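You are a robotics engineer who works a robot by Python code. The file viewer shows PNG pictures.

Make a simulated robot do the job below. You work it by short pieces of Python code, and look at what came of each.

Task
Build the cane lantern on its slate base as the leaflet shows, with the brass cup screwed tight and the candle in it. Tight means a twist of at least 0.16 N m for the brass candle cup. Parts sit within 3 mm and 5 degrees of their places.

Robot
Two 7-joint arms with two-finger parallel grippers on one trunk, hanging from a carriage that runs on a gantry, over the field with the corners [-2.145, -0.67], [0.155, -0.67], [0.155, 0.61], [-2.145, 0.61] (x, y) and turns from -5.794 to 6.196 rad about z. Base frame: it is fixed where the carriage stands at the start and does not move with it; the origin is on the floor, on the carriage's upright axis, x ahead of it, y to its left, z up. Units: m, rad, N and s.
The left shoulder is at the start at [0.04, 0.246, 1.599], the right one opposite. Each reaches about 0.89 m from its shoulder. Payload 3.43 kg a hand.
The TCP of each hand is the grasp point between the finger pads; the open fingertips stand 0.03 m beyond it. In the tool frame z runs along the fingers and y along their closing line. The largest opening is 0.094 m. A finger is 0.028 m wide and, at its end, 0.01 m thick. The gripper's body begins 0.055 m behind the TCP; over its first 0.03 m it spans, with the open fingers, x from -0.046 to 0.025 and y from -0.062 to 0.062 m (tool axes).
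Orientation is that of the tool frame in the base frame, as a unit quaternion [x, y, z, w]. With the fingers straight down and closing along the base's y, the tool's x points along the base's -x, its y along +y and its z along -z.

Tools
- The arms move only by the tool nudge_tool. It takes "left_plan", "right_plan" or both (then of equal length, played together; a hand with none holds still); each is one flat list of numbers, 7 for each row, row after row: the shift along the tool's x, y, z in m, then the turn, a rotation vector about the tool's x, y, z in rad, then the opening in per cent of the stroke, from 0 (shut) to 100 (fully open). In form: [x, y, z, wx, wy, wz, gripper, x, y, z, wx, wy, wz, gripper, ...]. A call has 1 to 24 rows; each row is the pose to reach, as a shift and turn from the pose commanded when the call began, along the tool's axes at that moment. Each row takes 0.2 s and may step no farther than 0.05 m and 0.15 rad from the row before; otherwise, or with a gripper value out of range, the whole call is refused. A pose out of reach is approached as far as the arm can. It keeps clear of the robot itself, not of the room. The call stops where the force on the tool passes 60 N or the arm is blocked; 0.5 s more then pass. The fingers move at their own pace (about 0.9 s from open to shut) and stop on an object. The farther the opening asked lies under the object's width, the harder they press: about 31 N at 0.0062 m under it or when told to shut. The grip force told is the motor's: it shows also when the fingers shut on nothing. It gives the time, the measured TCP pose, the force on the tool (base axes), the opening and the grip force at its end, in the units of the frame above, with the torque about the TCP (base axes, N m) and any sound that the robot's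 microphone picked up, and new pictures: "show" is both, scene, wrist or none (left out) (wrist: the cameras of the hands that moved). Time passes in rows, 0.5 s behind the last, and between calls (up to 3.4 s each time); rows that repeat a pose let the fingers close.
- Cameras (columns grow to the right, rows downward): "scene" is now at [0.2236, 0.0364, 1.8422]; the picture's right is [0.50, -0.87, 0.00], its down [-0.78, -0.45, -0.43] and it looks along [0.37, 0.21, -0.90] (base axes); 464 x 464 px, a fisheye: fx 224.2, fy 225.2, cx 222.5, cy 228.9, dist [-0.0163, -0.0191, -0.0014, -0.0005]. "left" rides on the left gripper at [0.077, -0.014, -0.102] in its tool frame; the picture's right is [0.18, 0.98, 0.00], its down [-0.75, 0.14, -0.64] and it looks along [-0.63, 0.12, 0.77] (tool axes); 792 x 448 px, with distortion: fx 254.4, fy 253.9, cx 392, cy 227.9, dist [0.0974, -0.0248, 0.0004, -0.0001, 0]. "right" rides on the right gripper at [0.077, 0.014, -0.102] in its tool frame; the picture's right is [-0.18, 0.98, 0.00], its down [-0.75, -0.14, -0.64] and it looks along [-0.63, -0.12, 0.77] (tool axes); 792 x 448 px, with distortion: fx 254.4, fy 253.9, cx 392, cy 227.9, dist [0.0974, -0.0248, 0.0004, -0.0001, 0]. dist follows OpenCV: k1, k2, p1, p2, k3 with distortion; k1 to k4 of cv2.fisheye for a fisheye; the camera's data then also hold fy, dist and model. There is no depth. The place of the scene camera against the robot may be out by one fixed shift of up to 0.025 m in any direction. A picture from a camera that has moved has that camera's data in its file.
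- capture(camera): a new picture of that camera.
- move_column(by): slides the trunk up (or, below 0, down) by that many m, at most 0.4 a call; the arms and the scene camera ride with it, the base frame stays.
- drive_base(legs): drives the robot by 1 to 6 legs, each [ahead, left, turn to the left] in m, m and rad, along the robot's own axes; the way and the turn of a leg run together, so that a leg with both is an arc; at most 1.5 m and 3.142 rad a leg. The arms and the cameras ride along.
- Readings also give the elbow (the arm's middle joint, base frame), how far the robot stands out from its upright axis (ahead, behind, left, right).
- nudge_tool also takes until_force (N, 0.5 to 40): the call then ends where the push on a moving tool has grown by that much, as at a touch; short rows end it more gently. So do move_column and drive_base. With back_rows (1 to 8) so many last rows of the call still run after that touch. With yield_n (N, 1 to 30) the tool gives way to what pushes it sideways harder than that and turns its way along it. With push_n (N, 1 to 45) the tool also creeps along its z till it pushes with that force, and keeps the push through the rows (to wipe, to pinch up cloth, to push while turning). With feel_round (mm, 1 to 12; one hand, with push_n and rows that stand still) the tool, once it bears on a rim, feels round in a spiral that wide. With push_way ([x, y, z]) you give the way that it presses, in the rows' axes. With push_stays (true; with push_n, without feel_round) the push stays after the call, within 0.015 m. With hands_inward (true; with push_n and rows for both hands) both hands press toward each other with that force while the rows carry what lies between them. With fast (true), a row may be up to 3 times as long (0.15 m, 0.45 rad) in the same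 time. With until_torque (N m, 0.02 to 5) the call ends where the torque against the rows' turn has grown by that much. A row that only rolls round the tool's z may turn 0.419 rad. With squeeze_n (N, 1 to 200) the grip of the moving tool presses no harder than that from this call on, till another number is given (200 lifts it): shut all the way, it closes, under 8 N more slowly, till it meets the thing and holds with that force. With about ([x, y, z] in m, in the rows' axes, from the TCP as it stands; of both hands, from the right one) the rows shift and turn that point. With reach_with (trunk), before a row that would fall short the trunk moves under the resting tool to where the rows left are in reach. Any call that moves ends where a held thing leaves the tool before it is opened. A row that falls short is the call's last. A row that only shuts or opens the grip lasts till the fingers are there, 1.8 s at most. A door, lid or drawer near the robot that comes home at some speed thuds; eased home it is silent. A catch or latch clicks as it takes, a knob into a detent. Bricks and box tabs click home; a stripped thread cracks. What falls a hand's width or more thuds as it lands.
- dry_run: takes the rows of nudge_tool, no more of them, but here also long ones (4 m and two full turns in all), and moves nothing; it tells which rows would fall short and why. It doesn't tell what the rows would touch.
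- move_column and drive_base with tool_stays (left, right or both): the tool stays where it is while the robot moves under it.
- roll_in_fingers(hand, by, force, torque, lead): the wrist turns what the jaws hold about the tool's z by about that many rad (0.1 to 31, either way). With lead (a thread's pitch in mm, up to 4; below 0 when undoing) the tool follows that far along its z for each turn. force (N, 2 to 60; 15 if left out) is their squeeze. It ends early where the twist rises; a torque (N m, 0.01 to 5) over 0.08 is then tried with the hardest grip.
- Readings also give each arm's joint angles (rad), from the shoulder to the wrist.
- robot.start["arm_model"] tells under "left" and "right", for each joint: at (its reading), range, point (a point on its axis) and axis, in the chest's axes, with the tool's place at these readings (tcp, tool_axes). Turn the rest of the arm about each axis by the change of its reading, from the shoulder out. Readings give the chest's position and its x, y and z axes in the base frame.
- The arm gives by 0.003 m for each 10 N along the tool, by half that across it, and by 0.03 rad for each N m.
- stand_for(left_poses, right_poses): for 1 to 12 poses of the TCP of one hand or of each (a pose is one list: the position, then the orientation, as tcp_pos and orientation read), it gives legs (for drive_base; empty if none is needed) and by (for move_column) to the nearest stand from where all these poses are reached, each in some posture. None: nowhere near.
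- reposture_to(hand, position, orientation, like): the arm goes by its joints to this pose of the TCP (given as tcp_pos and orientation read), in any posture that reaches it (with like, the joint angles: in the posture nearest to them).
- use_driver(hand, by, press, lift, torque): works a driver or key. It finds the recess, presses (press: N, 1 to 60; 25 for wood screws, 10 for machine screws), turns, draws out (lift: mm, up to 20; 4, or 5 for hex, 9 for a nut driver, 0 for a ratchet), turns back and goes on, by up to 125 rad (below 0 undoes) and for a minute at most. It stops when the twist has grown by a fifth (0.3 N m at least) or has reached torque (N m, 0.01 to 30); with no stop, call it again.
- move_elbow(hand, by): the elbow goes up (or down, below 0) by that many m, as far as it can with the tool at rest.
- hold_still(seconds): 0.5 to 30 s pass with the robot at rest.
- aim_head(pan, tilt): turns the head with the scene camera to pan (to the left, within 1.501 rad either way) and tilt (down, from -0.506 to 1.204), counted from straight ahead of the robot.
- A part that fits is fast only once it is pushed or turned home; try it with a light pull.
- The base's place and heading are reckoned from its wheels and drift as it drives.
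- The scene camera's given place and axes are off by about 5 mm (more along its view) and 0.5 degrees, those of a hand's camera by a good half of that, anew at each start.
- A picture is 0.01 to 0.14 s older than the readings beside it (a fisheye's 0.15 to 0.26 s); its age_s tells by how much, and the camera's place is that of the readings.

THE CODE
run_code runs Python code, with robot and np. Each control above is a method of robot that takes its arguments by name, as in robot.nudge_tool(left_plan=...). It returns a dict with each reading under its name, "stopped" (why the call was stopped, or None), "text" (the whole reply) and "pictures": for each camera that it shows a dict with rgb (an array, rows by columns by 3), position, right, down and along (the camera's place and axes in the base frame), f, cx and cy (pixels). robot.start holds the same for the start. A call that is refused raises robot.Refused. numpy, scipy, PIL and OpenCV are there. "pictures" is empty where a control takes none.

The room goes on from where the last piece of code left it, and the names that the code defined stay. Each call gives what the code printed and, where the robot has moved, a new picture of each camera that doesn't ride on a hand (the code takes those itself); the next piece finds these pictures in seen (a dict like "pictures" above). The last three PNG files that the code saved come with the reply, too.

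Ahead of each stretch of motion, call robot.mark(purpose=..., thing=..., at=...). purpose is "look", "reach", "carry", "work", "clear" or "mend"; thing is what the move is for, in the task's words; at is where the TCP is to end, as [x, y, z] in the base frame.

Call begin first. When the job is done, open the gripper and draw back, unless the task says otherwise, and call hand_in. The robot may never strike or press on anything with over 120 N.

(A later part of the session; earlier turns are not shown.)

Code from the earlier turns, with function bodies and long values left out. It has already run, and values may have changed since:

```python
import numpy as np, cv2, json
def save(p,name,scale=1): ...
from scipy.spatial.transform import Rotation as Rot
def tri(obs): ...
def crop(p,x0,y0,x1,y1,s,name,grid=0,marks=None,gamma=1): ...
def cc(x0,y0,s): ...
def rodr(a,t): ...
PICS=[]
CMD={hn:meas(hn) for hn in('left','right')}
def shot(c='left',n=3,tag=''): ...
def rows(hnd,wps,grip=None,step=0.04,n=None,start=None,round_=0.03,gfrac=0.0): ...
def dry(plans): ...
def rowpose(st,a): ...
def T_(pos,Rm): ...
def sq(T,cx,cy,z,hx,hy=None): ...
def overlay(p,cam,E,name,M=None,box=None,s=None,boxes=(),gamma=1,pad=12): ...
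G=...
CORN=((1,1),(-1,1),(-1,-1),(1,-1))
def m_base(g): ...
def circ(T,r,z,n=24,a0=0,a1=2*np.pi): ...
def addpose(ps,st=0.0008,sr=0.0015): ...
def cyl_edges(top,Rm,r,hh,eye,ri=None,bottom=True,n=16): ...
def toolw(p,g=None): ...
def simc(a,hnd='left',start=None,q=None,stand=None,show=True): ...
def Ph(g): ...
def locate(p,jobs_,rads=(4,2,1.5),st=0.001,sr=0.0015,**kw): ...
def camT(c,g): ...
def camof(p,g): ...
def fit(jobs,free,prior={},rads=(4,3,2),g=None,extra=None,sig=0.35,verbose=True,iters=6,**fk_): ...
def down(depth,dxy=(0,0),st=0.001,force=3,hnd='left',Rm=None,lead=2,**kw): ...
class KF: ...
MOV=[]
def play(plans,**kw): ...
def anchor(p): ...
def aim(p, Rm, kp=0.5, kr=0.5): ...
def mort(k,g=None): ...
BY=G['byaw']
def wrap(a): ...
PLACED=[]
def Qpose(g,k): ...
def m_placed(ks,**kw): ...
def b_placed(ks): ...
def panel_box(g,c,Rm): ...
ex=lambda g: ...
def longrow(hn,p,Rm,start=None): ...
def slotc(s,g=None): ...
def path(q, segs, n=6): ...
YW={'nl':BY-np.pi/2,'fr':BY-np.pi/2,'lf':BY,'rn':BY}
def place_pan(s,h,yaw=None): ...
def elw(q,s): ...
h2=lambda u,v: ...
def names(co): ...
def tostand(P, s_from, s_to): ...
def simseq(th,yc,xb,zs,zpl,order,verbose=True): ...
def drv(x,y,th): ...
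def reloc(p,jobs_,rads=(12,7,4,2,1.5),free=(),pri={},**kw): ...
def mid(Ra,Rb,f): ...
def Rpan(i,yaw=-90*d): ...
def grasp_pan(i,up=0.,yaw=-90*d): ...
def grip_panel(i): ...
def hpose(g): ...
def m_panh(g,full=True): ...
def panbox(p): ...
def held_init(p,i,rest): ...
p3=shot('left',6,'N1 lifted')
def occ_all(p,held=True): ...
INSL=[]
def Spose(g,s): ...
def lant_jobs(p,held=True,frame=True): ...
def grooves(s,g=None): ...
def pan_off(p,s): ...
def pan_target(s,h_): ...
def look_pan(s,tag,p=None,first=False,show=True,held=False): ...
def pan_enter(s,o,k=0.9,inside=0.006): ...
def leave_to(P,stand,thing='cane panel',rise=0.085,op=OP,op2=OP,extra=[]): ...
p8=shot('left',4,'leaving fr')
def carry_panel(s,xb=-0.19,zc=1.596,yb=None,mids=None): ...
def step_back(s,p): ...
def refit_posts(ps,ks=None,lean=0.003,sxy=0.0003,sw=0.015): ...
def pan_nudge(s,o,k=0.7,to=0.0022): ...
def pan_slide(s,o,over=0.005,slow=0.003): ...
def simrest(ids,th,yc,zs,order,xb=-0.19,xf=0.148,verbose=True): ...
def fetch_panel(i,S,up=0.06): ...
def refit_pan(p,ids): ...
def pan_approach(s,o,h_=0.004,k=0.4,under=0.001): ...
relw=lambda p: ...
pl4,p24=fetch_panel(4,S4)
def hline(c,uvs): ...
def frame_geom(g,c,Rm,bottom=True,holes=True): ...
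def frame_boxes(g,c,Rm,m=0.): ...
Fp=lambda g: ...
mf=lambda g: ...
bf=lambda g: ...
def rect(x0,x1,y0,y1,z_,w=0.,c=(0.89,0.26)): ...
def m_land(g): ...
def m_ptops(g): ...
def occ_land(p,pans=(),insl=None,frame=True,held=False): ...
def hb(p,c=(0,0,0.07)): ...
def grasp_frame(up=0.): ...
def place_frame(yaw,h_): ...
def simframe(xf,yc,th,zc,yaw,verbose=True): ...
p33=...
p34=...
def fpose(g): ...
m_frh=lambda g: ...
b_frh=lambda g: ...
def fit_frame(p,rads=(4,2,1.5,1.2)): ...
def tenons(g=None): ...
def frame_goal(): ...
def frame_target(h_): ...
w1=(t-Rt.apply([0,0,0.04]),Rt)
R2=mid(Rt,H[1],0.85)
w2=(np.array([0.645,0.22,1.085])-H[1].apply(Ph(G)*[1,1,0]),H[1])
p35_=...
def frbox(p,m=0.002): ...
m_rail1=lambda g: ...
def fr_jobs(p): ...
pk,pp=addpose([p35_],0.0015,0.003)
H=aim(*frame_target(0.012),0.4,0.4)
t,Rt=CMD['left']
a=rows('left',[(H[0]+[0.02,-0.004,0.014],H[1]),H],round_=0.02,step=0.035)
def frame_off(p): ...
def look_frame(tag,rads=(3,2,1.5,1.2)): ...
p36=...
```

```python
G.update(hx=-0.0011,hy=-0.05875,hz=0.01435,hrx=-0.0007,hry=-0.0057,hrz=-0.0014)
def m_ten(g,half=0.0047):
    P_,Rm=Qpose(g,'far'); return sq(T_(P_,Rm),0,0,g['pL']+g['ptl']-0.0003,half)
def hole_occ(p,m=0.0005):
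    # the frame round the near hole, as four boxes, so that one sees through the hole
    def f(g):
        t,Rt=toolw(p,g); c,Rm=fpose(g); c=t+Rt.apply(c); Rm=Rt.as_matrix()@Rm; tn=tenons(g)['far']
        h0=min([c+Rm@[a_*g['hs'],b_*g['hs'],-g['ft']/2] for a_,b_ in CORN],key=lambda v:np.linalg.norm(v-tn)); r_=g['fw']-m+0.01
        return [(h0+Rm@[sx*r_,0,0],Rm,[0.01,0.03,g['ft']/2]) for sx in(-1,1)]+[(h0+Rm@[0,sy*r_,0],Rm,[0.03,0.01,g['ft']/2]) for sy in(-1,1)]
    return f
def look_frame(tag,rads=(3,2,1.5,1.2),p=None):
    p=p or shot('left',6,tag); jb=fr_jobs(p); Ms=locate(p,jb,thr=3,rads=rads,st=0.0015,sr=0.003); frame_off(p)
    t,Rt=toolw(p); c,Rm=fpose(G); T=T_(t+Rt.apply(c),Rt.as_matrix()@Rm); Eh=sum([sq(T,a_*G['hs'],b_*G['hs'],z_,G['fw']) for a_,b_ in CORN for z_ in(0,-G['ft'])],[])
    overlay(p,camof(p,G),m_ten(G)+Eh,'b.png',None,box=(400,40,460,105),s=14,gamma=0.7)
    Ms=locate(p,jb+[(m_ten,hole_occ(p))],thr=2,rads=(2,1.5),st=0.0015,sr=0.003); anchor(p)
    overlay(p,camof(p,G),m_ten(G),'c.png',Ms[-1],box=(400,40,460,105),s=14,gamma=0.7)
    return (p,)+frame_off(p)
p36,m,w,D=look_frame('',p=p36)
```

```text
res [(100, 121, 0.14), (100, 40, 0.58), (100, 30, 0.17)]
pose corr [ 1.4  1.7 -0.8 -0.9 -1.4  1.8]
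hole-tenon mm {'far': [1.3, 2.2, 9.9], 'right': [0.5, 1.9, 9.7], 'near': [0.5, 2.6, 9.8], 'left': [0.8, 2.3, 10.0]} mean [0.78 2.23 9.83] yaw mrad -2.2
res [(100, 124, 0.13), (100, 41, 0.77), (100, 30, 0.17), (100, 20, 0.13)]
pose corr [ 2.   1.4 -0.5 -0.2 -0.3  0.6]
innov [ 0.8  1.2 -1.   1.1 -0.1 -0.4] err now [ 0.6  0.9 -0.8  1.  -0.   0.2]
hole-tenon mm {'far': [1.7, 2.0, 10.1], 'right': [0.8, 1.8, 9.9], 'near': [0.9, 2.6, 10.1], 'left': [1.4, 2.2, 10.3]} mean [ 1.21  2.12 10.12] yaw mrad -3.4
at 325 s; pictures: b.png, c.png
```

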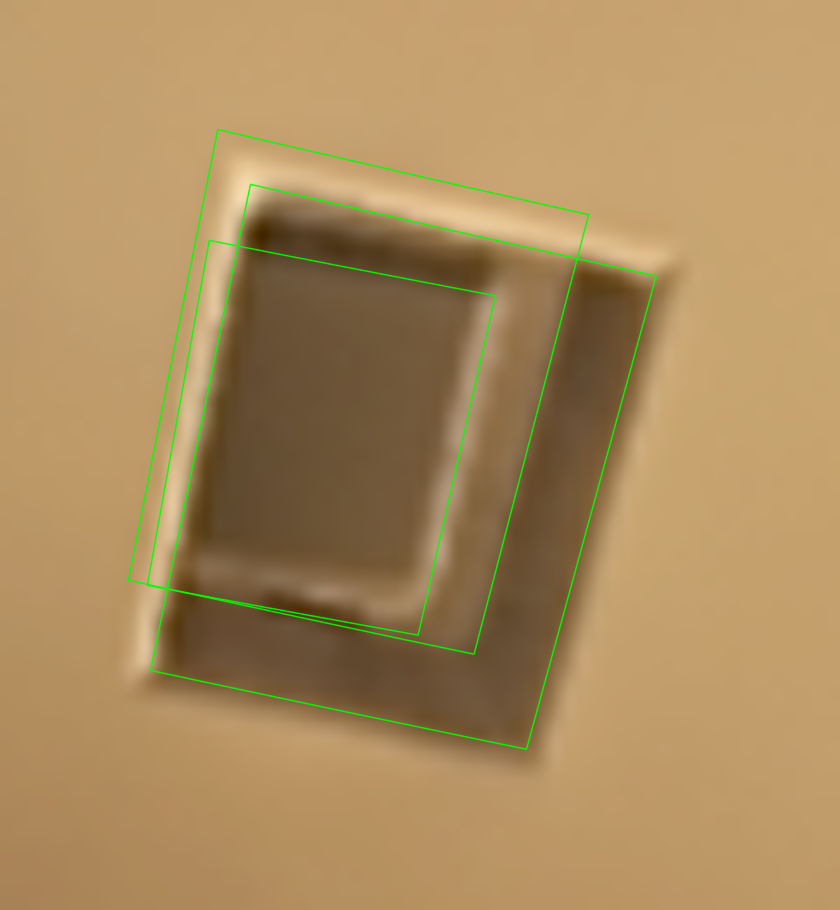

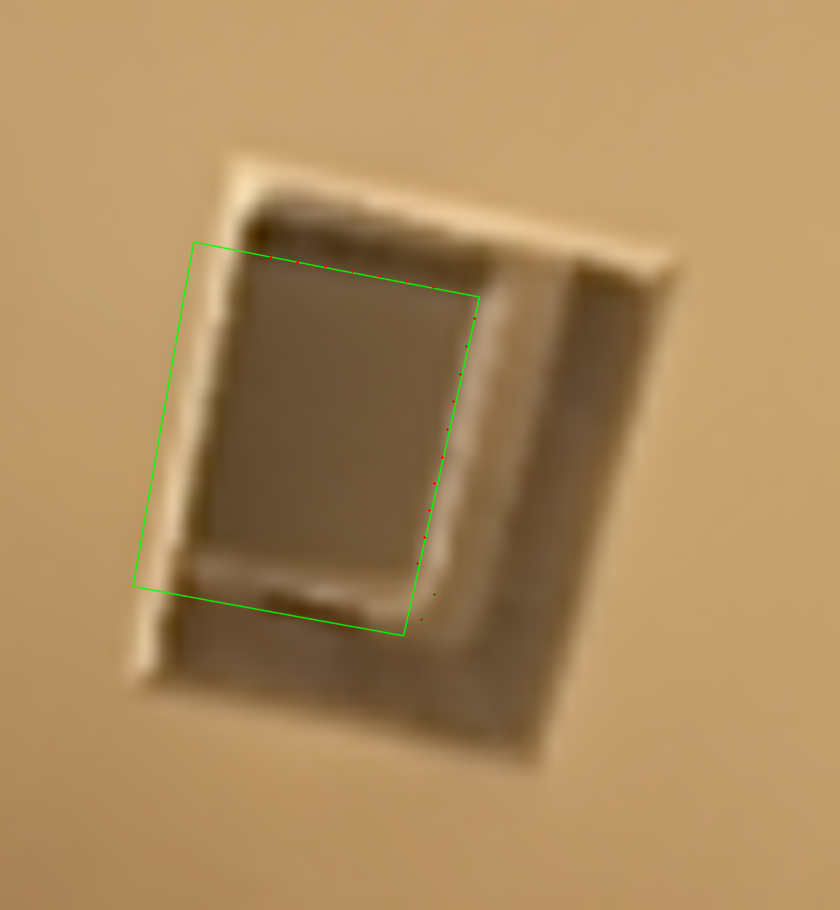

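```python
def m_ten(g,half=0.0042):
    P_,Rm=Qpose(g,'far'); return sq(T_(P_,Rm),0,0,g['pL']+g['ptl'],half)
p36,m,w,D=look_frame('',p=p36)
def frame_down(m,w,depth,k=0.75,force=3,st=0.001):
    p0,R0_=CMD['left']; c=p0+R0_.apply(Ph(G)); Rz_=Rot.from_euler('z',-0.7*w if abs(w)>0.003 else 0); sh=Rz_.apply(p0-c)+c-p0
    return down(depth,(sh-k*m)[:2],st=st,force=force,lead=1,Rm=Rz_*R0_)
r=frame_down(m,w,m[2]-0.0022); p37,m,w,D=look_frame('frame at')
```

```text
res [(100, 121, 0.14), (100, 40, 0.58), (100, 30, 0.17)]
pose corr [ 1.4  1.7 -0.8 -0.9 -1.4  1.8]
hole-tenon mm {'far': [1.3, 2.2, 9.9], 'right': [0.5, 1.9, 9.7], 'near': [0.5, 2.6, 9.8], 'left': [0.8, 2.3, 10.0]} mean [0.78 2.23 9.83] yaw mrad -2.2
res [(100, 122, 0.14), (100, 41, 0.69), (100, 31, 0.17), (100, 27, 0.28)]
pose corr [ 1.4  1.6 -0.8 -0.7 -1.5  1.4]
innov [ 0.2  1.  -1.   0.4 -1.2  1.1] err now [ 0.2  0.8 -0.8  0.4 -1.   1.3]
hole-tenon mm {'far': [1.3, 2.1, 9.9], 'right': [0.5, 1.8, 9.7], 'near': [0.5, 2.5, 9.8], 'left': [0.9, 2.3, 10.0]} mean [0.82 2.19 9.84] yaw mrad -2.5
t 326.9 stopped None tcp [0.4697 0.2221 1.057 ] yaw -133.74 z [ 0.0039  0.006  -1.    ] F [-0.6, 0.9, -1.4] M [-0.04, -0.06, 0.01] open 0.0371 31.1 q [-0.04  1.5  -1.15  2.12 -0.47 -0.58  0.92]
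res [(101, 2, 0.13), (101, 115, 0.15), (101, 39, 0.43), (101, 29, 0.25)]
pose corr [ 0.7  0.4 -0.1 -0.3 -0.3  2.3]
hole-tenon mm {'far': [1.4, -2.1, 3.7], 'right': [0.7, -2.4, 3.6], 'near': [0.6, -1.8, 3.8], 'left': [0.9, -2.0, 3.8]} mean [ 0.9  -2.1   3.72] yaw mrad -1.7
res [(101, 1, 0.16), (101, 116, 0.15), (101, 40, 0.44), (101, 29, 0.23), (101, 15, 0.12)]
pose corr [ 0.6  0.4 -0.1 -0.2 -0.4  2.3]
innov [ 0.9 -1.8  0.7 -0.3  0.2  2.1] err now [ 0.8 -1.5  0.6 -0.3  0.2  1.4]
hole-tenon mm {'far': [1.4, -2.1, 3.7], 'right': [0.6, -2.5, 3.7], 'near': [0.6, -1.8, 3.8], 'left': [0.9, -2.0, 3.8]} mean [ 0.85 -2.11  3.75] yaw mrad -1.7
at 327 s; pictures: scene, b.png, c.png
```

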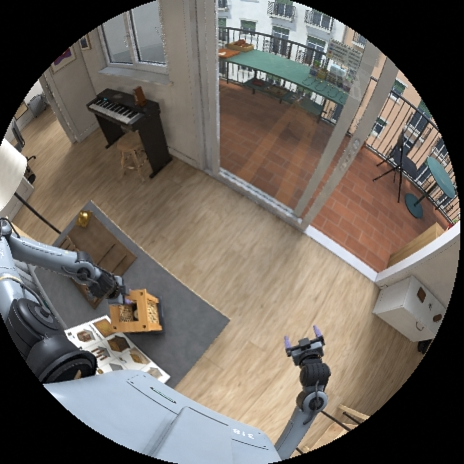

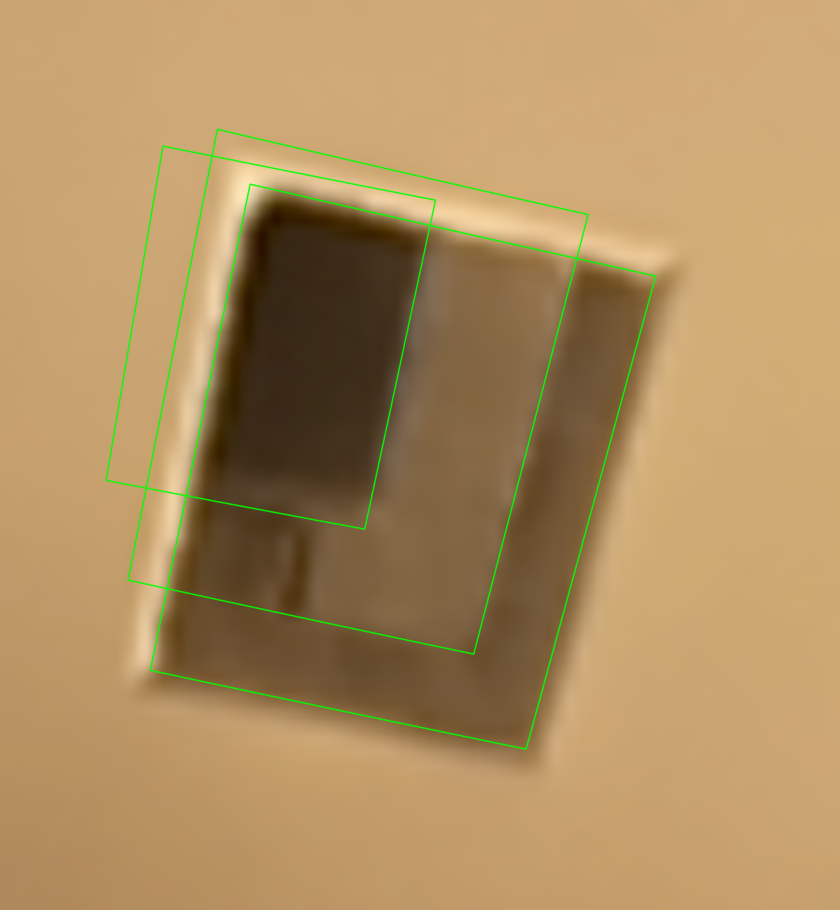

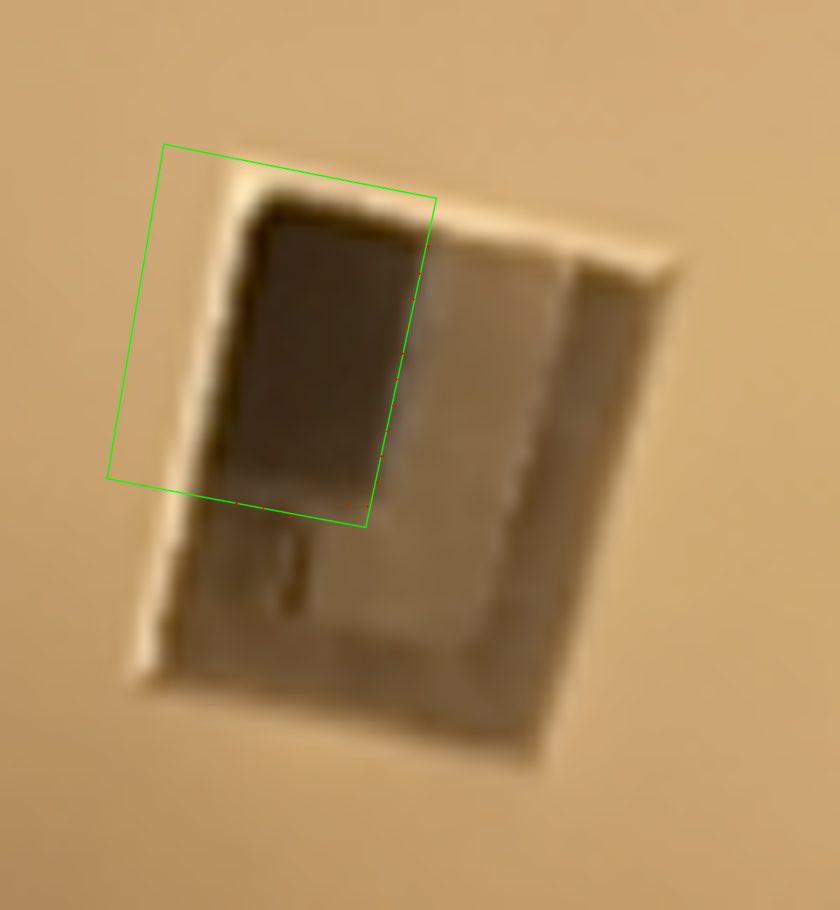

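```python
print(len(MOV)); DAT=[]
for i in range(1,len(MOV)):
    A,B=MOV[i-1],MOV[i]
    if 'pic' in A and 'pic' in B and PICS[A['pic']]['stand']==PICS[B['pic']]['stand'] and abs(PICS[A['pic']]['chest'][2]-PICS[B['pic']]['chest'][2])<0.01 and not B['stopped'] and not A['stopped']:
        a0,a1=toolw(PICS[A['pic']]),toolw(PICS[B['pic']]); row=B['a'][-1]
        if np.linalg.norm(row[:3])>0.07: continue
        dc=A['cmd'][1].apply(row[:3]); da=a1[0]-a0[0]; rc=A['cmd'][1].apply(row[3:6]); ra=(a1[1]*a0[1].inv()).as_rotvec(); dq=B['Q'][-1]-B['Q'][0]
        DAT.append((i,dc,da,rc,ra,dq,B['Q'],B['stand']))
        print(i,'cmd',(dc*1000).round(1),'err',((da-dc)*1000).round(1),'rot cmd',(rc*1000).round(0),'err',((ra-rc)*1000).round(0),'dq',(dq*1000).round(0),'chest d',((PICS[B['pic']]['chest']-PICS[A['pic']]['chest'])*1000).round(1))
```

```text
65
1 cmd [-0.1 -2.  -1.9] err [-1.   0.4  0.9] rot cmd [0. 0. 0.] err [-1. -0.  1.] dq [  4. -12.  -3.  -9.   1.  -4.  -1.] chest d [ 0.  -0.2  0. ]
7 cmd [ -0.9  -0.9 -15.4] err [-1.9 -1.1 -0.7] rot cmd [-2.  0.  1.] err [-6.  1.  0.] dq [-25. -19. -10. -45.  44. -16. -37.] chest d [-0.1 -0.2  0. ]
13 cmd [  0.4  -0.5 -14.5] err [-0.6 -0.2  1.6] rot cmd [1. 4. 0.] err [-2. -2.  3.] dq [-25.  -6. -12. -38.  32. -13. -37.] chest d [0.  0.1 0. ]
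19 cmd [ -0.1   0.5 -17.8] err [0.7 1.3 0. ] rot cmd [-1. -4. -0.] err [ 3. -7. -0.] dq [-14. -12. -31. -59. 100.   1. -85.] chest d [-0.1 -0.1  0. ]
26 cmd [ -0.1  -1.3 -15.4] err [-0.7 -1.5  0.4] rot cmd [-0. -3.  5.] err [ 0. -7. -6.] dq [-20. -29. -10. -50.  52.   2. -29.] chest d [-0.1  0.   0. ]
31 cmd [  3.4   3.4 -66.6] err [-0.6  2.6  0.5] rot cmd [ 3. 10.  4.] err [ 2. -3.  2.] dq [-128. -245.  -34. -333.  136.  126.   84.] chest d [0.1 0.  0. ]
33 cmd [ -0.5   1.2 -32.1] err [-1.3  1.4  1. ] rot cmd [ 1. -1.  1.] err [-2. -0. -2.] dq [-31. -49. -48. -45.  79. -18.  -7.] chest d [-0.5  0.   0. ]
34 cmd [  0.7  -0.7 -10.9] err [ 0.1 -0.4 -1. ] rot cmd [0. 0. 0.] err [-0. -2.  1.] dq [ -9. -24. -11. -26.  21.  -4.  -4.] chest d [0. 0. 0.]
38 cmd [  9.1   1.3 -63.6] err [-0.5  0.3 -0.9] rot cmd [ 1. -2. -1.] err [-1.  3.  1.] dq [ -46. -201.  -58. -255.   99.   69.    4.] chest d [ 0.1  0.  -0.1]
40 cmd [  8.1   0.1 -28.6] err [1.9 0.4 1.4] rot cmd [ 4.  3. 10.] err [-4. -2. -2.] dq [-28. -58. -39. -78.  54. -16. -30.] chest d [0.8 1.4 0.7]
41 cmd [-1.9  0.3 -2.8] err [-0.5 -0.6  0.4] rot cmd [0. 0. 0.] err [-1.  0.  1.] dq [ -3. -14.  -2.  -5.   0.  -7.   3.] chest d [0. 0. 0.]
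42 cmd [-0.2  0.6 -8.8] err [-0.4  0.5 -1.1] rot cmd [0. 0. 0.] err [-0. -1. -1.] dq [ -9. -25. -11. -24.  16.  -9.  -8.] chest d [0. 0. 0.]
46 cmd [ -0.   16.2 -61.3] err [ 0.5  1.9 -1.1] rot cmd [-5. -2. 11.] err [-4. -1. -2.] dq [ 104. -137. -178. -108.  124.  -13.   57.] chest d [0. 0. 0.]
48 cmd [  4.1   1.6 -30.9] err [ 1.1 -0.7  0. ] rot cmd [4. 0. 8.] err [-3.  1. -0.] dq [  8. -85. -59. -64.  48. -23.  11.] chest d [-0.4 -0.1  0. ]
49 cmd [-0.1  1.2 -9.5] err [-1.1  0.6 -0. ] rot cmd [0. 0. 0.] err [-0.  0. -1.] dq [  1. -26. -19. -12.  17. -14.   3.] chest d [-0.1  0.1  0. ]
53 cmd [ 14.2   7.  -61.2] err [-0.2 -1.1 -0.7] rot cmd [  1. -10.   6.] err [1. 3. 1.] dq [-319. -182.  199. -190.  323.   16.  266.] chest d [0.  0.1 0. ]
55 cmd [ -0.2   0.6 -31.6] err [-0.5 -0.5 -0.2] rot cmd [-0. -5.  3.] err [ 1.  5. -3.] dq [ -14. -108.   27.  -59.  -21.  -56.   -2.] chest d [-0.5 -1.2 -0.8]
56 cmd [  1.1   0.4 -10.3] err [ 0.4  0.9 -0.5] rot cmd [0. 0. 0.] err [ 0.  0. -0.] dq [ -4. -37.   6. -24.  -5. -18.  -2.] chest d [0.1 0.  0. ]
64 cmd [-0.6 -1.6 -7.6] err [ 0.7 -2.6  1.5] rot cmd [0. 0. 0.] err [-1.  1.  1.] dq [  1. -25.  -0. -20.  -1.  -5.  -7.] chest d [-0.1  0.  -0.1]
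at 327 s; pictures: none, as the robot has not moved
```

```python
r=down(m[2]+0.011+0.003,(-0.00045,0.001),st=0.001,force=4,lead=1); p38,m,w,D=look_frame('frame down'); save(p38,'a.png',2)
```

```text
stopped in row 15 (left hand): the force on the tool changed by as much as was asked; the commanded pose now lies on the row's line, as far along as the tool got
t 330.5 stopped stopped in row 15 (left hand): the force on the tool changed by as much as was asked; the commanded pose now lies on the row's line, as far along as the tool got tcp [0.4682 0.2229 1.0442] yaw -133.74 z [ 0.0039  0.006  -1.    ] F [-0.7, 0.9, -2.0] M [-0.07, -0.1, -0.03] open 0.0371 30.8 q [-0.04  1.46 -1.15  2.08 -0.46 -0.58  0.9 ]
res [(102, 2, 0.11), (102, 106, 0.16), (102, 39, 0.49), (102, 28, 0.25)]
pose corr [ 1.2  2.5  0.5 -0.  -0.   2.4]
hole-tenon mm {'far': [0.6, -1.2, -9.9], 'right': [-0.2, -1.5, -10.1], 'near': [-0.2, -0.8, -10.0], 'left': [0.2, -1.1, -9.8]} mean [ 0.09 -1.18 -9.98] yaw mrad -2.4
res [(102, 2, 0.22), (102, 107, 0.15), (102, 40, 0.63), (102, 29, 0.16), (102, 31, 0.28)]
pose corr [1.9 2.1 0.5 0.9 1.2 0.9]
innov [ 0.9 -1.8 -0.3  1.1  0.6 -0.7] err now [ 0.8 -1.5 -0.1  1.   0.6 -1. ]
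hole-tenon mm {'far': [1.2, -1.5, -9.9], 'right': [0.2, -1.7, -10.1], 'near': [0.4, -0.8, -9.8], 'left': [0.9, -1.2, -9.6]} mean [ 0.67 -1.31 -9.85] yaw mrad -3.9
at 331 s; pictures: scene, b.png, c.png, a.png
```

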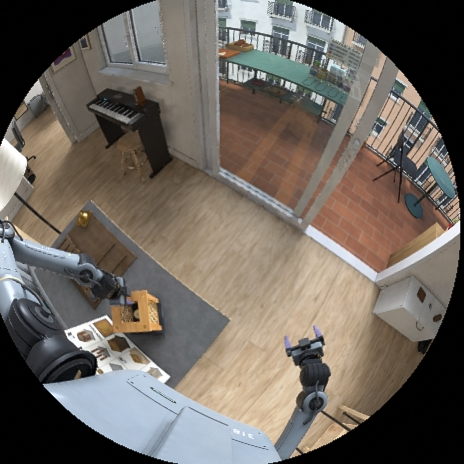

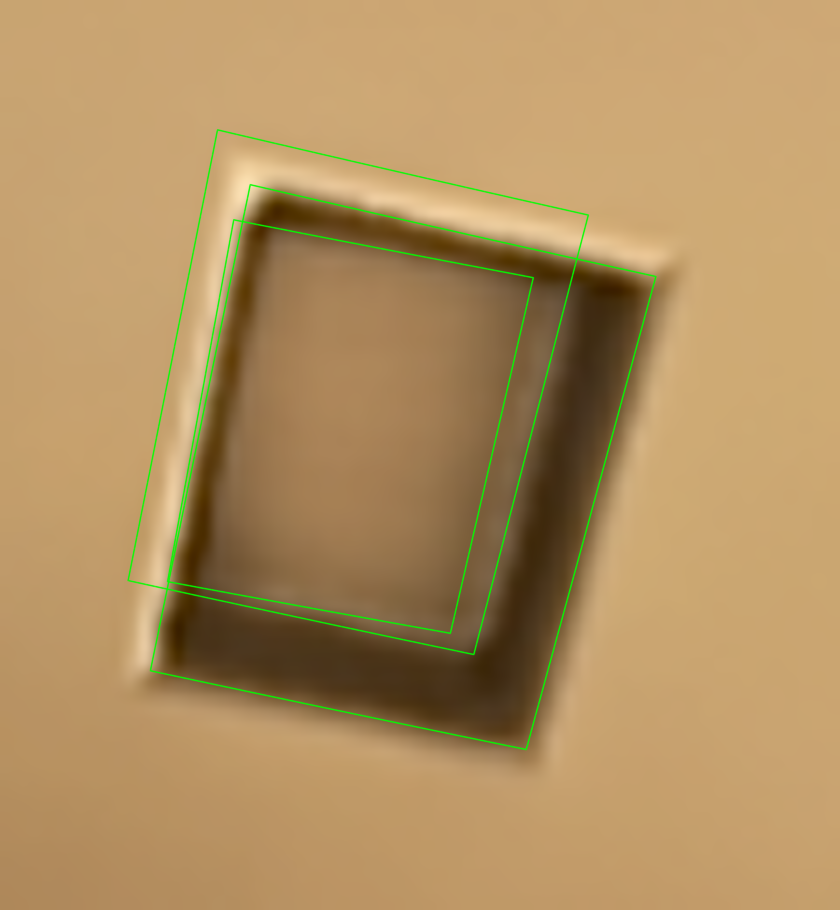

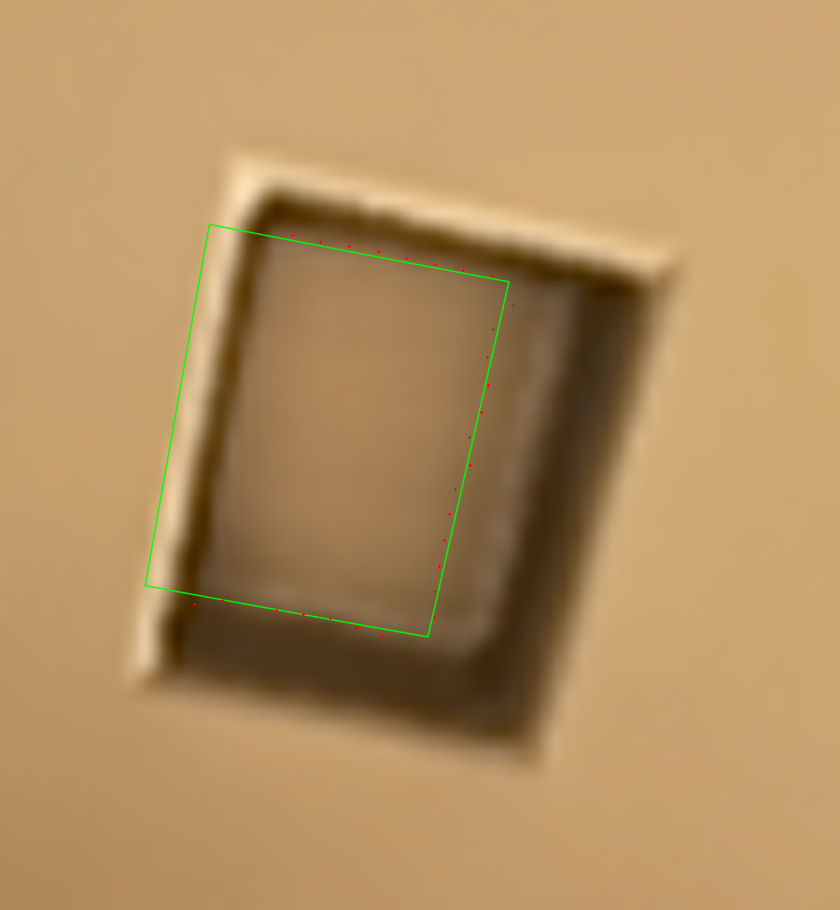

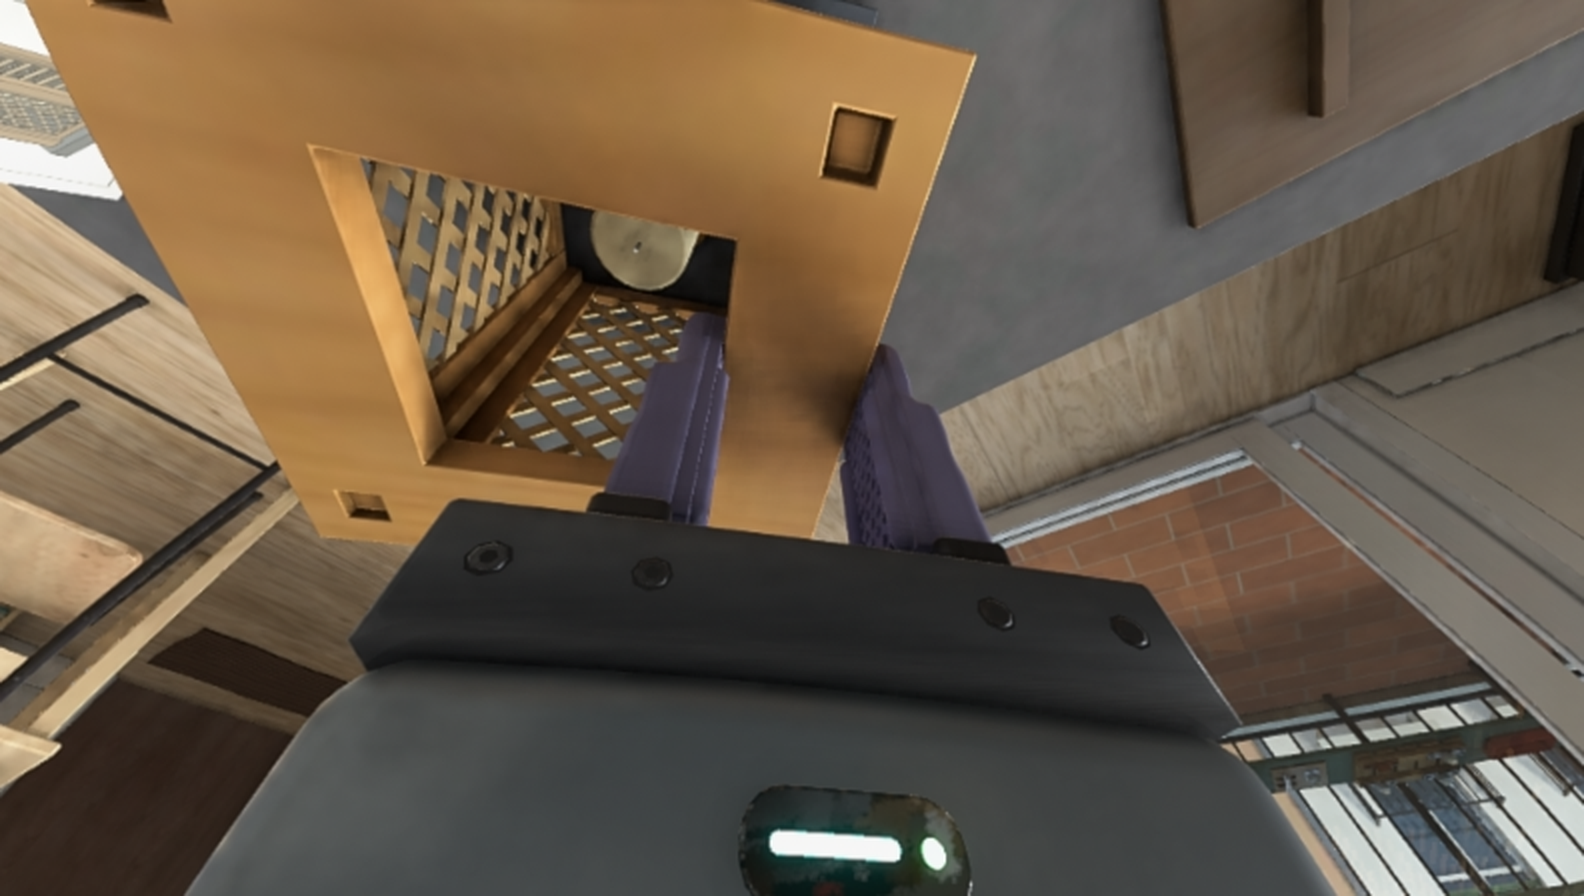

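```python
crop(p34,620,250,792,355,8,'a.png',gamma=0.7,grid=10); crop(PICS[34],95,210,235,300,9,'b.png',gamma=0.7,grid=10); crop(p8,540,205,625,270,14,'c.png',gamma=0.7,grid=10)
```

```text
at 331 s; pictures: a.png, b.png, c.png
```

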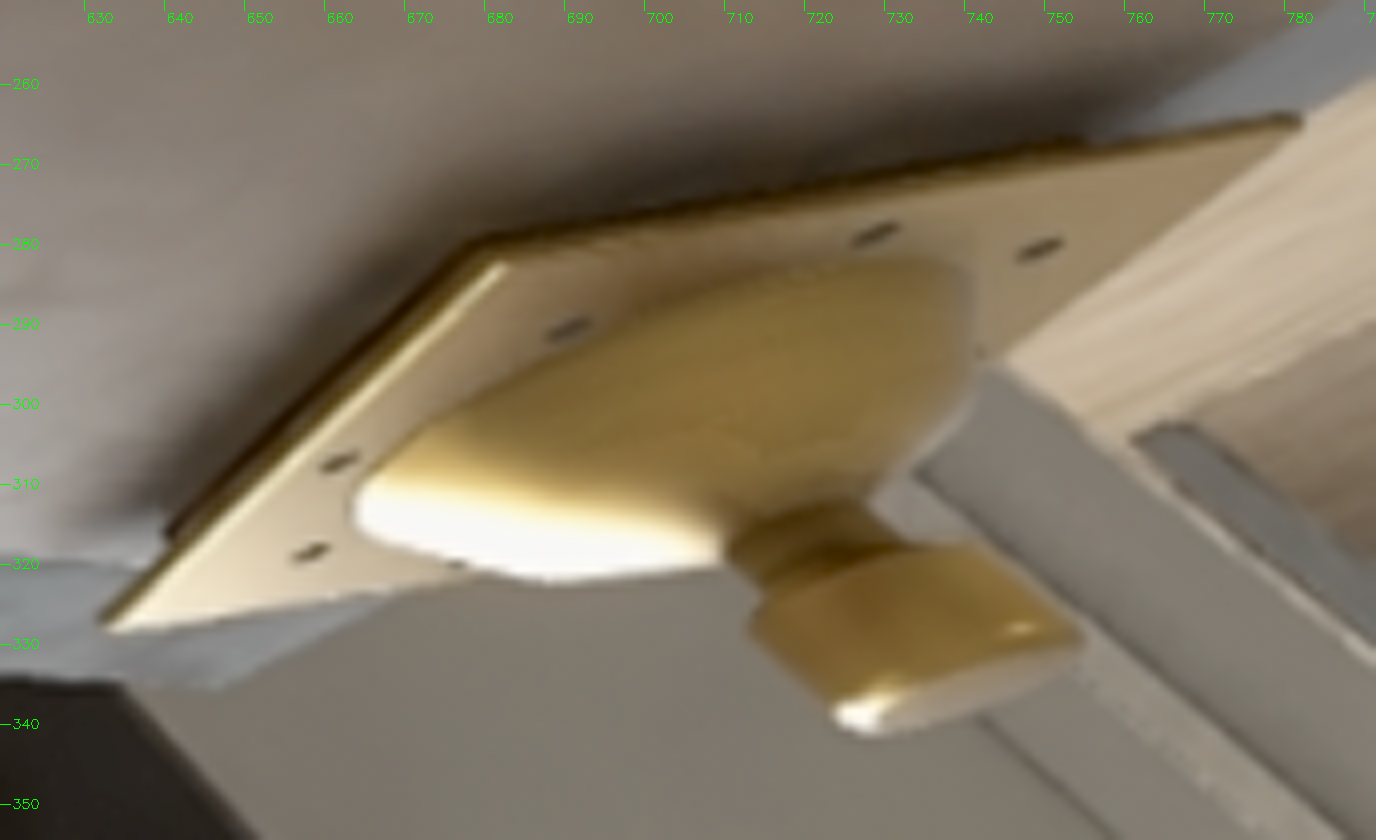

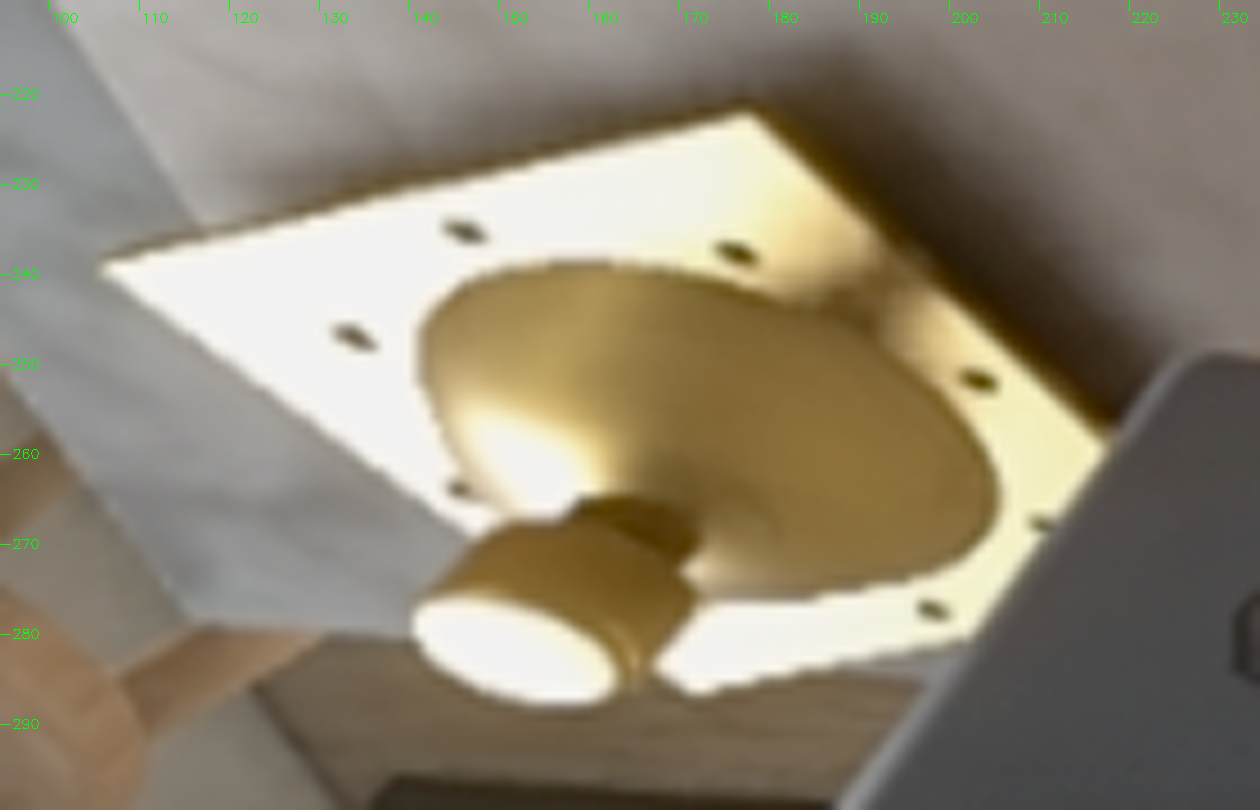

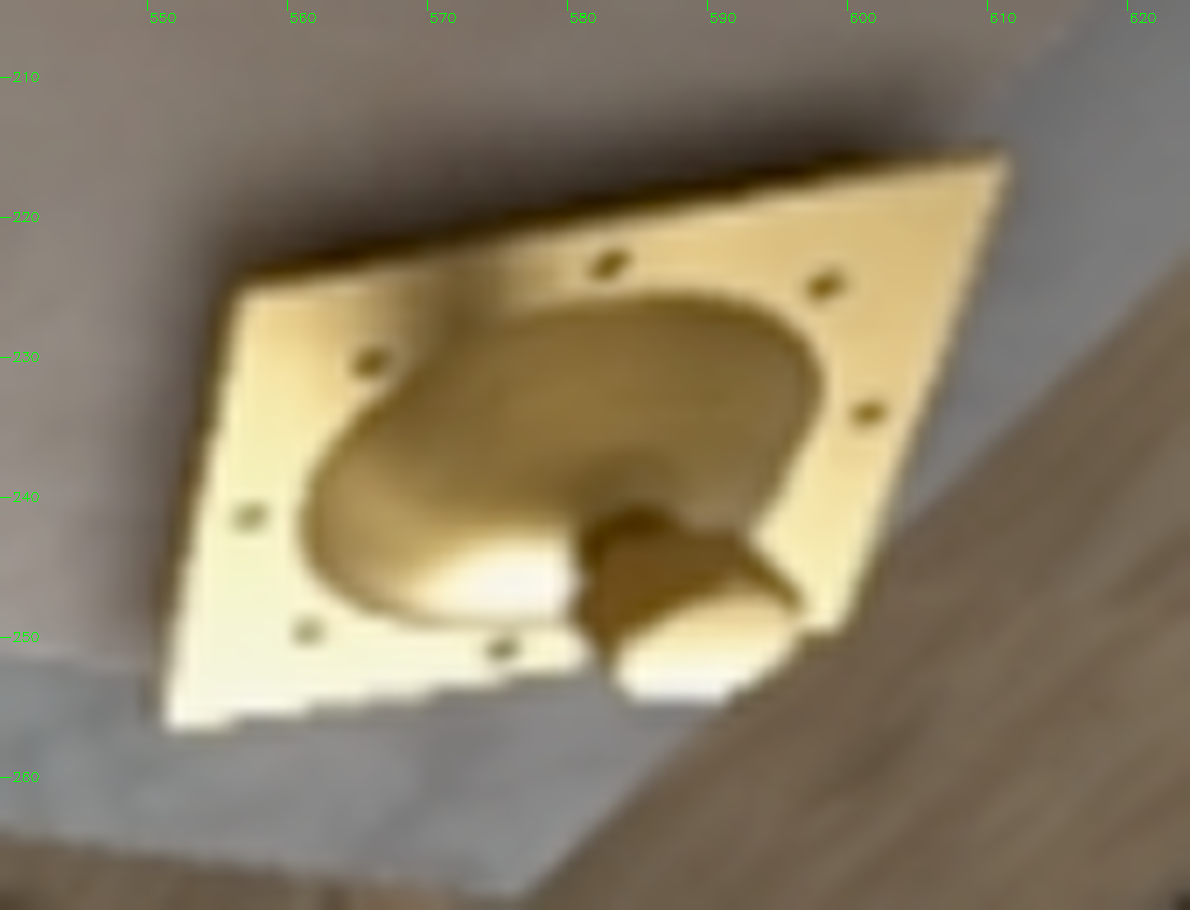

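```python
crop(p33,600,230,760,325,8,'a.png',gamma=0.7,grid=10); crop(PICS[33],155,178,275,258,10,'b.png',gamma=0.7,grid=10); crop(p3,545,0,670,65,10,'c.png',gamma=0.7,grid=10)
```

```text
at 331 s; pictures: a.png, b.png, c.png
```

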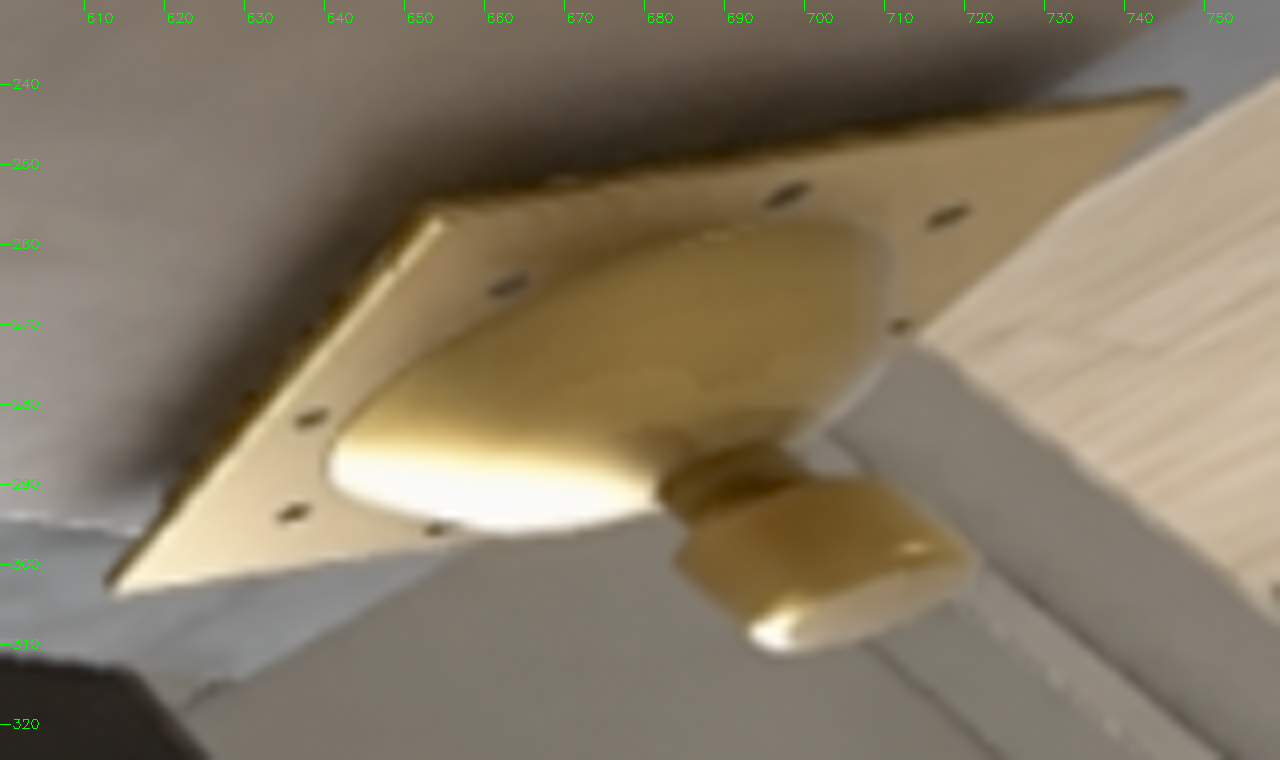

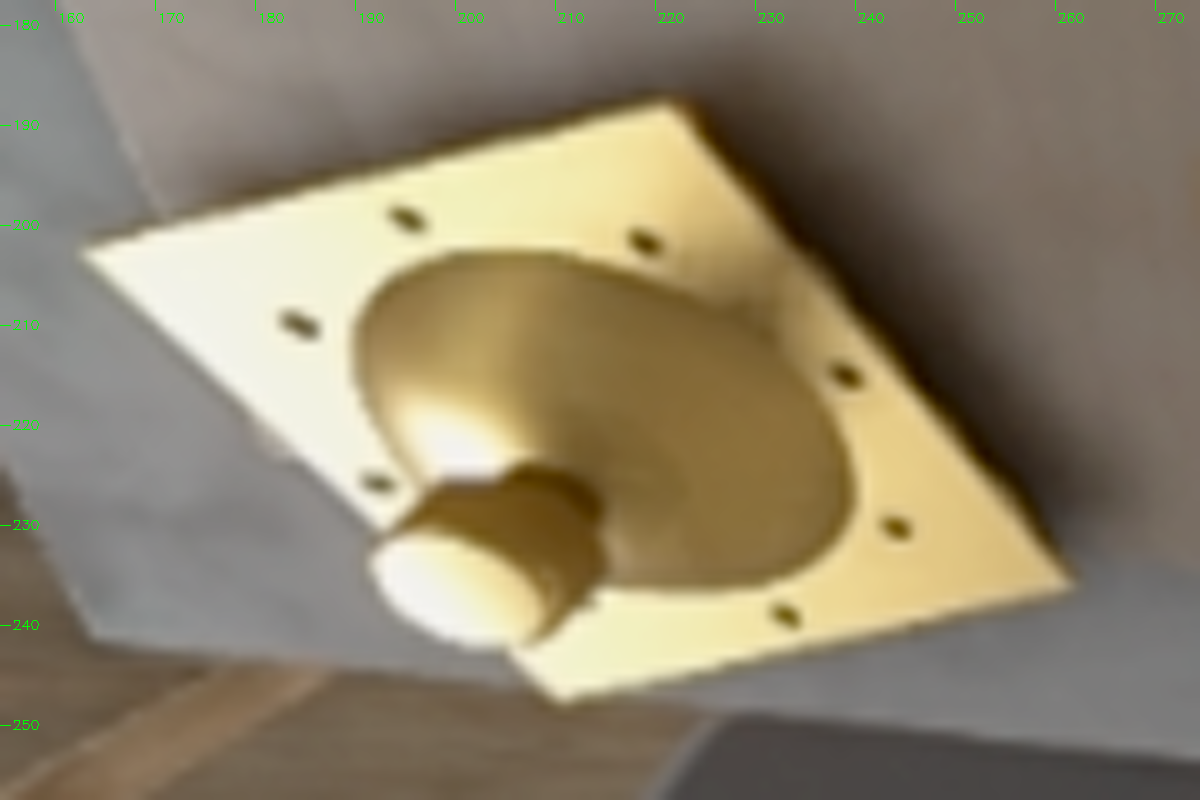

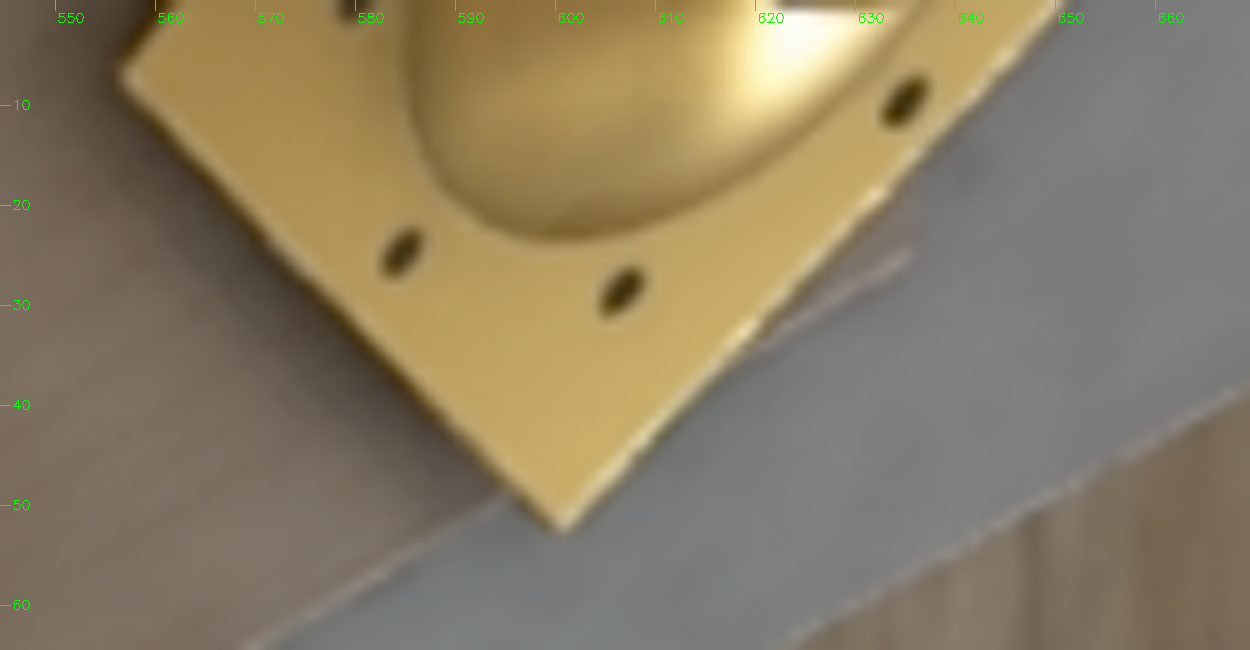

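```python
Ms=locate(p34,[(m_land,occ_land(p34))],thr=3,rads=(4,2,1.5),st=0.0012,sr=0.003)
cA,cB,cC,cD,cE=[camof(p,G) for p in(p34,PICS[34],p8,p33,PICS[33])]
a_=cc(620,250,8); b_=cc(95,210,9); c_=cc(540,205,14); d_=cc(600,230,8); e_=cc(155,178,10)
C1=tri([(cB,*b_(750,112)),(cC,*c_(238,290)),(cD,*d_(442,218)),(cE,*e_(670,101))]); C2=tri([(cB,*b_(98,268)),(cC,*c_(165,728)),(cD,*d_(112,597)),(cE,*e_(78,255))]); C3=tri([(cC,*c_(1012,158)),(cD,*d_(1186,97)),(cE,*e_(1076,584))]); C4=tri([(cB,*b_(695,696)),(cC,*c_(845,630)),(cE,*e_(563,703))])
K=tri([(cB,*b_(515,651)),(cC,*c_(708,648)),(cD,*d_(865,607)),(cE,*e_(458,590))])
for x in(C1,C2,C3,C4,K): print(x[0].round(4),x[1])
```

```text
res [(98, 63, 0.15)]
pose corr [ 0.6  0.6 -1.3  1.2  1.2  1.9]
[1.0388 0.1682 0.8389] [0.4, 0.3, 0.3, 0.1]
[1.0841 0.0782 0.8383] [0.5, 1.1, 0.3, 0.3]
[1.1296 0.2103 0.8377] [0.7, 0.2, 0.6]
[1.1706 0.1227 0.8403] [0.3, 0.7, 0.4]
[1.106  0.1438 0.878 ] [0.4, 0.4, 0.6, 0.4]
at 331 s; pictures: none, as the robot has not moved
```

```python
G.update(Dx=1.1058,Dy=0.1448,Dz=0.8385,Drx=0.,Dry=0.,Drz=np.arctan2(0.0433,0.0887),Da=0.05,Dt=0.003,Dr=0.0325,Dk=0.0125,Dh=0.04,Dl=0.014,Dp=0.039,Dq=0.0111)
Dp=lambda g:(np.array([g['Dx'],g['Dy'],g['Dz']]),Rot.from_rotvec([g['Drx'],g['Dry'],0]).as_matrix()@rodr([0,0,1],g['Drz']))
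def lid_geom(g,c,Rm,eye,knob=True,side=False):
    T=T_(c,Rm); E=sq(T,0,0,0,g['Da']); e=(eye-c)@Rm; an=np.arctan2(e[1],e[0]); el=np.arctan2(e[2],np.hypot(e[0],e[1]))
    E+=circ(T,g['Dr'],0,12,an-1.5,an+1.5) if el<1.1 else circ(T,g['Dr'],0,24)
    if side: E+=sq(T,0,0,-g['Dt'],g['Da'])
    if knob: E+=cyl_edges(c+Rm[:,2]*g['Dh'],Rm,g['Dk'],g['Dl'],eye)
    return E
def lid_boxes(g,c,Rm): return [(c-Rm[:,2]*g['Dt']/2,Rm,[g['Da'],g['Da'],g['Dt']/2]),(c+Rm[:,2]*0.006,Rm,[0.022,0.022,0.007]),(c+Rm[:,2]*(g['Dh']-0.008),Rm,[0.009,0.009,0.007])]
m_lid=lambda p:(lambda g:lid_geom(g,*Dp(g),camof(p,g)['position'])); b_lid=lambda g:lid_boxes(g,*Dp(g))
ps=[PICS[34],p8,p33,PICS[33],p34,pl4,p3]
free='Dx Dy Dz Drx Dry Drz Da Dr Dk Dh Dl'.split(); pk,pp=addpose(ps,0.0005,0.001); pp={k:(G[k],v[1]) for k,v in pp.items()}
Ms,sd=fit([(p,m_lid(p),b_lid) for p in ps],free+pk,{**{k:0.003 for k in free},'Drx':0.01,'Dry':0.01,'Drz':0.03,**pp},rads=(3,2,1.5,1.2),thr=4)
for n,i in zip('ab',(0,2)): overlay(ps[i],camof(ps[i],G),m_lid(ps[i])(G),n+'.png',Ms[i],boxes=b_lid(G),gamma=0.7)
T=T_(*Dp(G)); overlay(p34,camof(p34,G),m_lid(p34)(G)+sq(T,0,0,-G['Dt'],G['Da'])+sq(T,0,0,-G['Dq'],G['Dp']),'c.png',None,boxes=b_lid(G),gamma=0.6,box=(620,250,792,355),s=8)
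```

```text
Dx=1.1076(0.0007) Dy=0.1440(0.0004) Dz=0.8373(0.0006) Drx=-0.0029(0.0012) Dry=-0.0059(0.0016) Drz=0.4521(0.0019) Da=0.0497(0.0001) Dr=0.0355(0.0001) Dk=0.0119(0.0001) Dh=0.0402(0.0001) Dl=0.0133(0.0002)
res [(34, 148, 0.14), (70, 110, 0.14), (97, 190, 0.14), (33, 129, 0.12), (98, 188, 0.16), (87, 85, 0.1), (65, 71, 0.09)]
at 331 s; pictures: a.png, b.png, c.png
```

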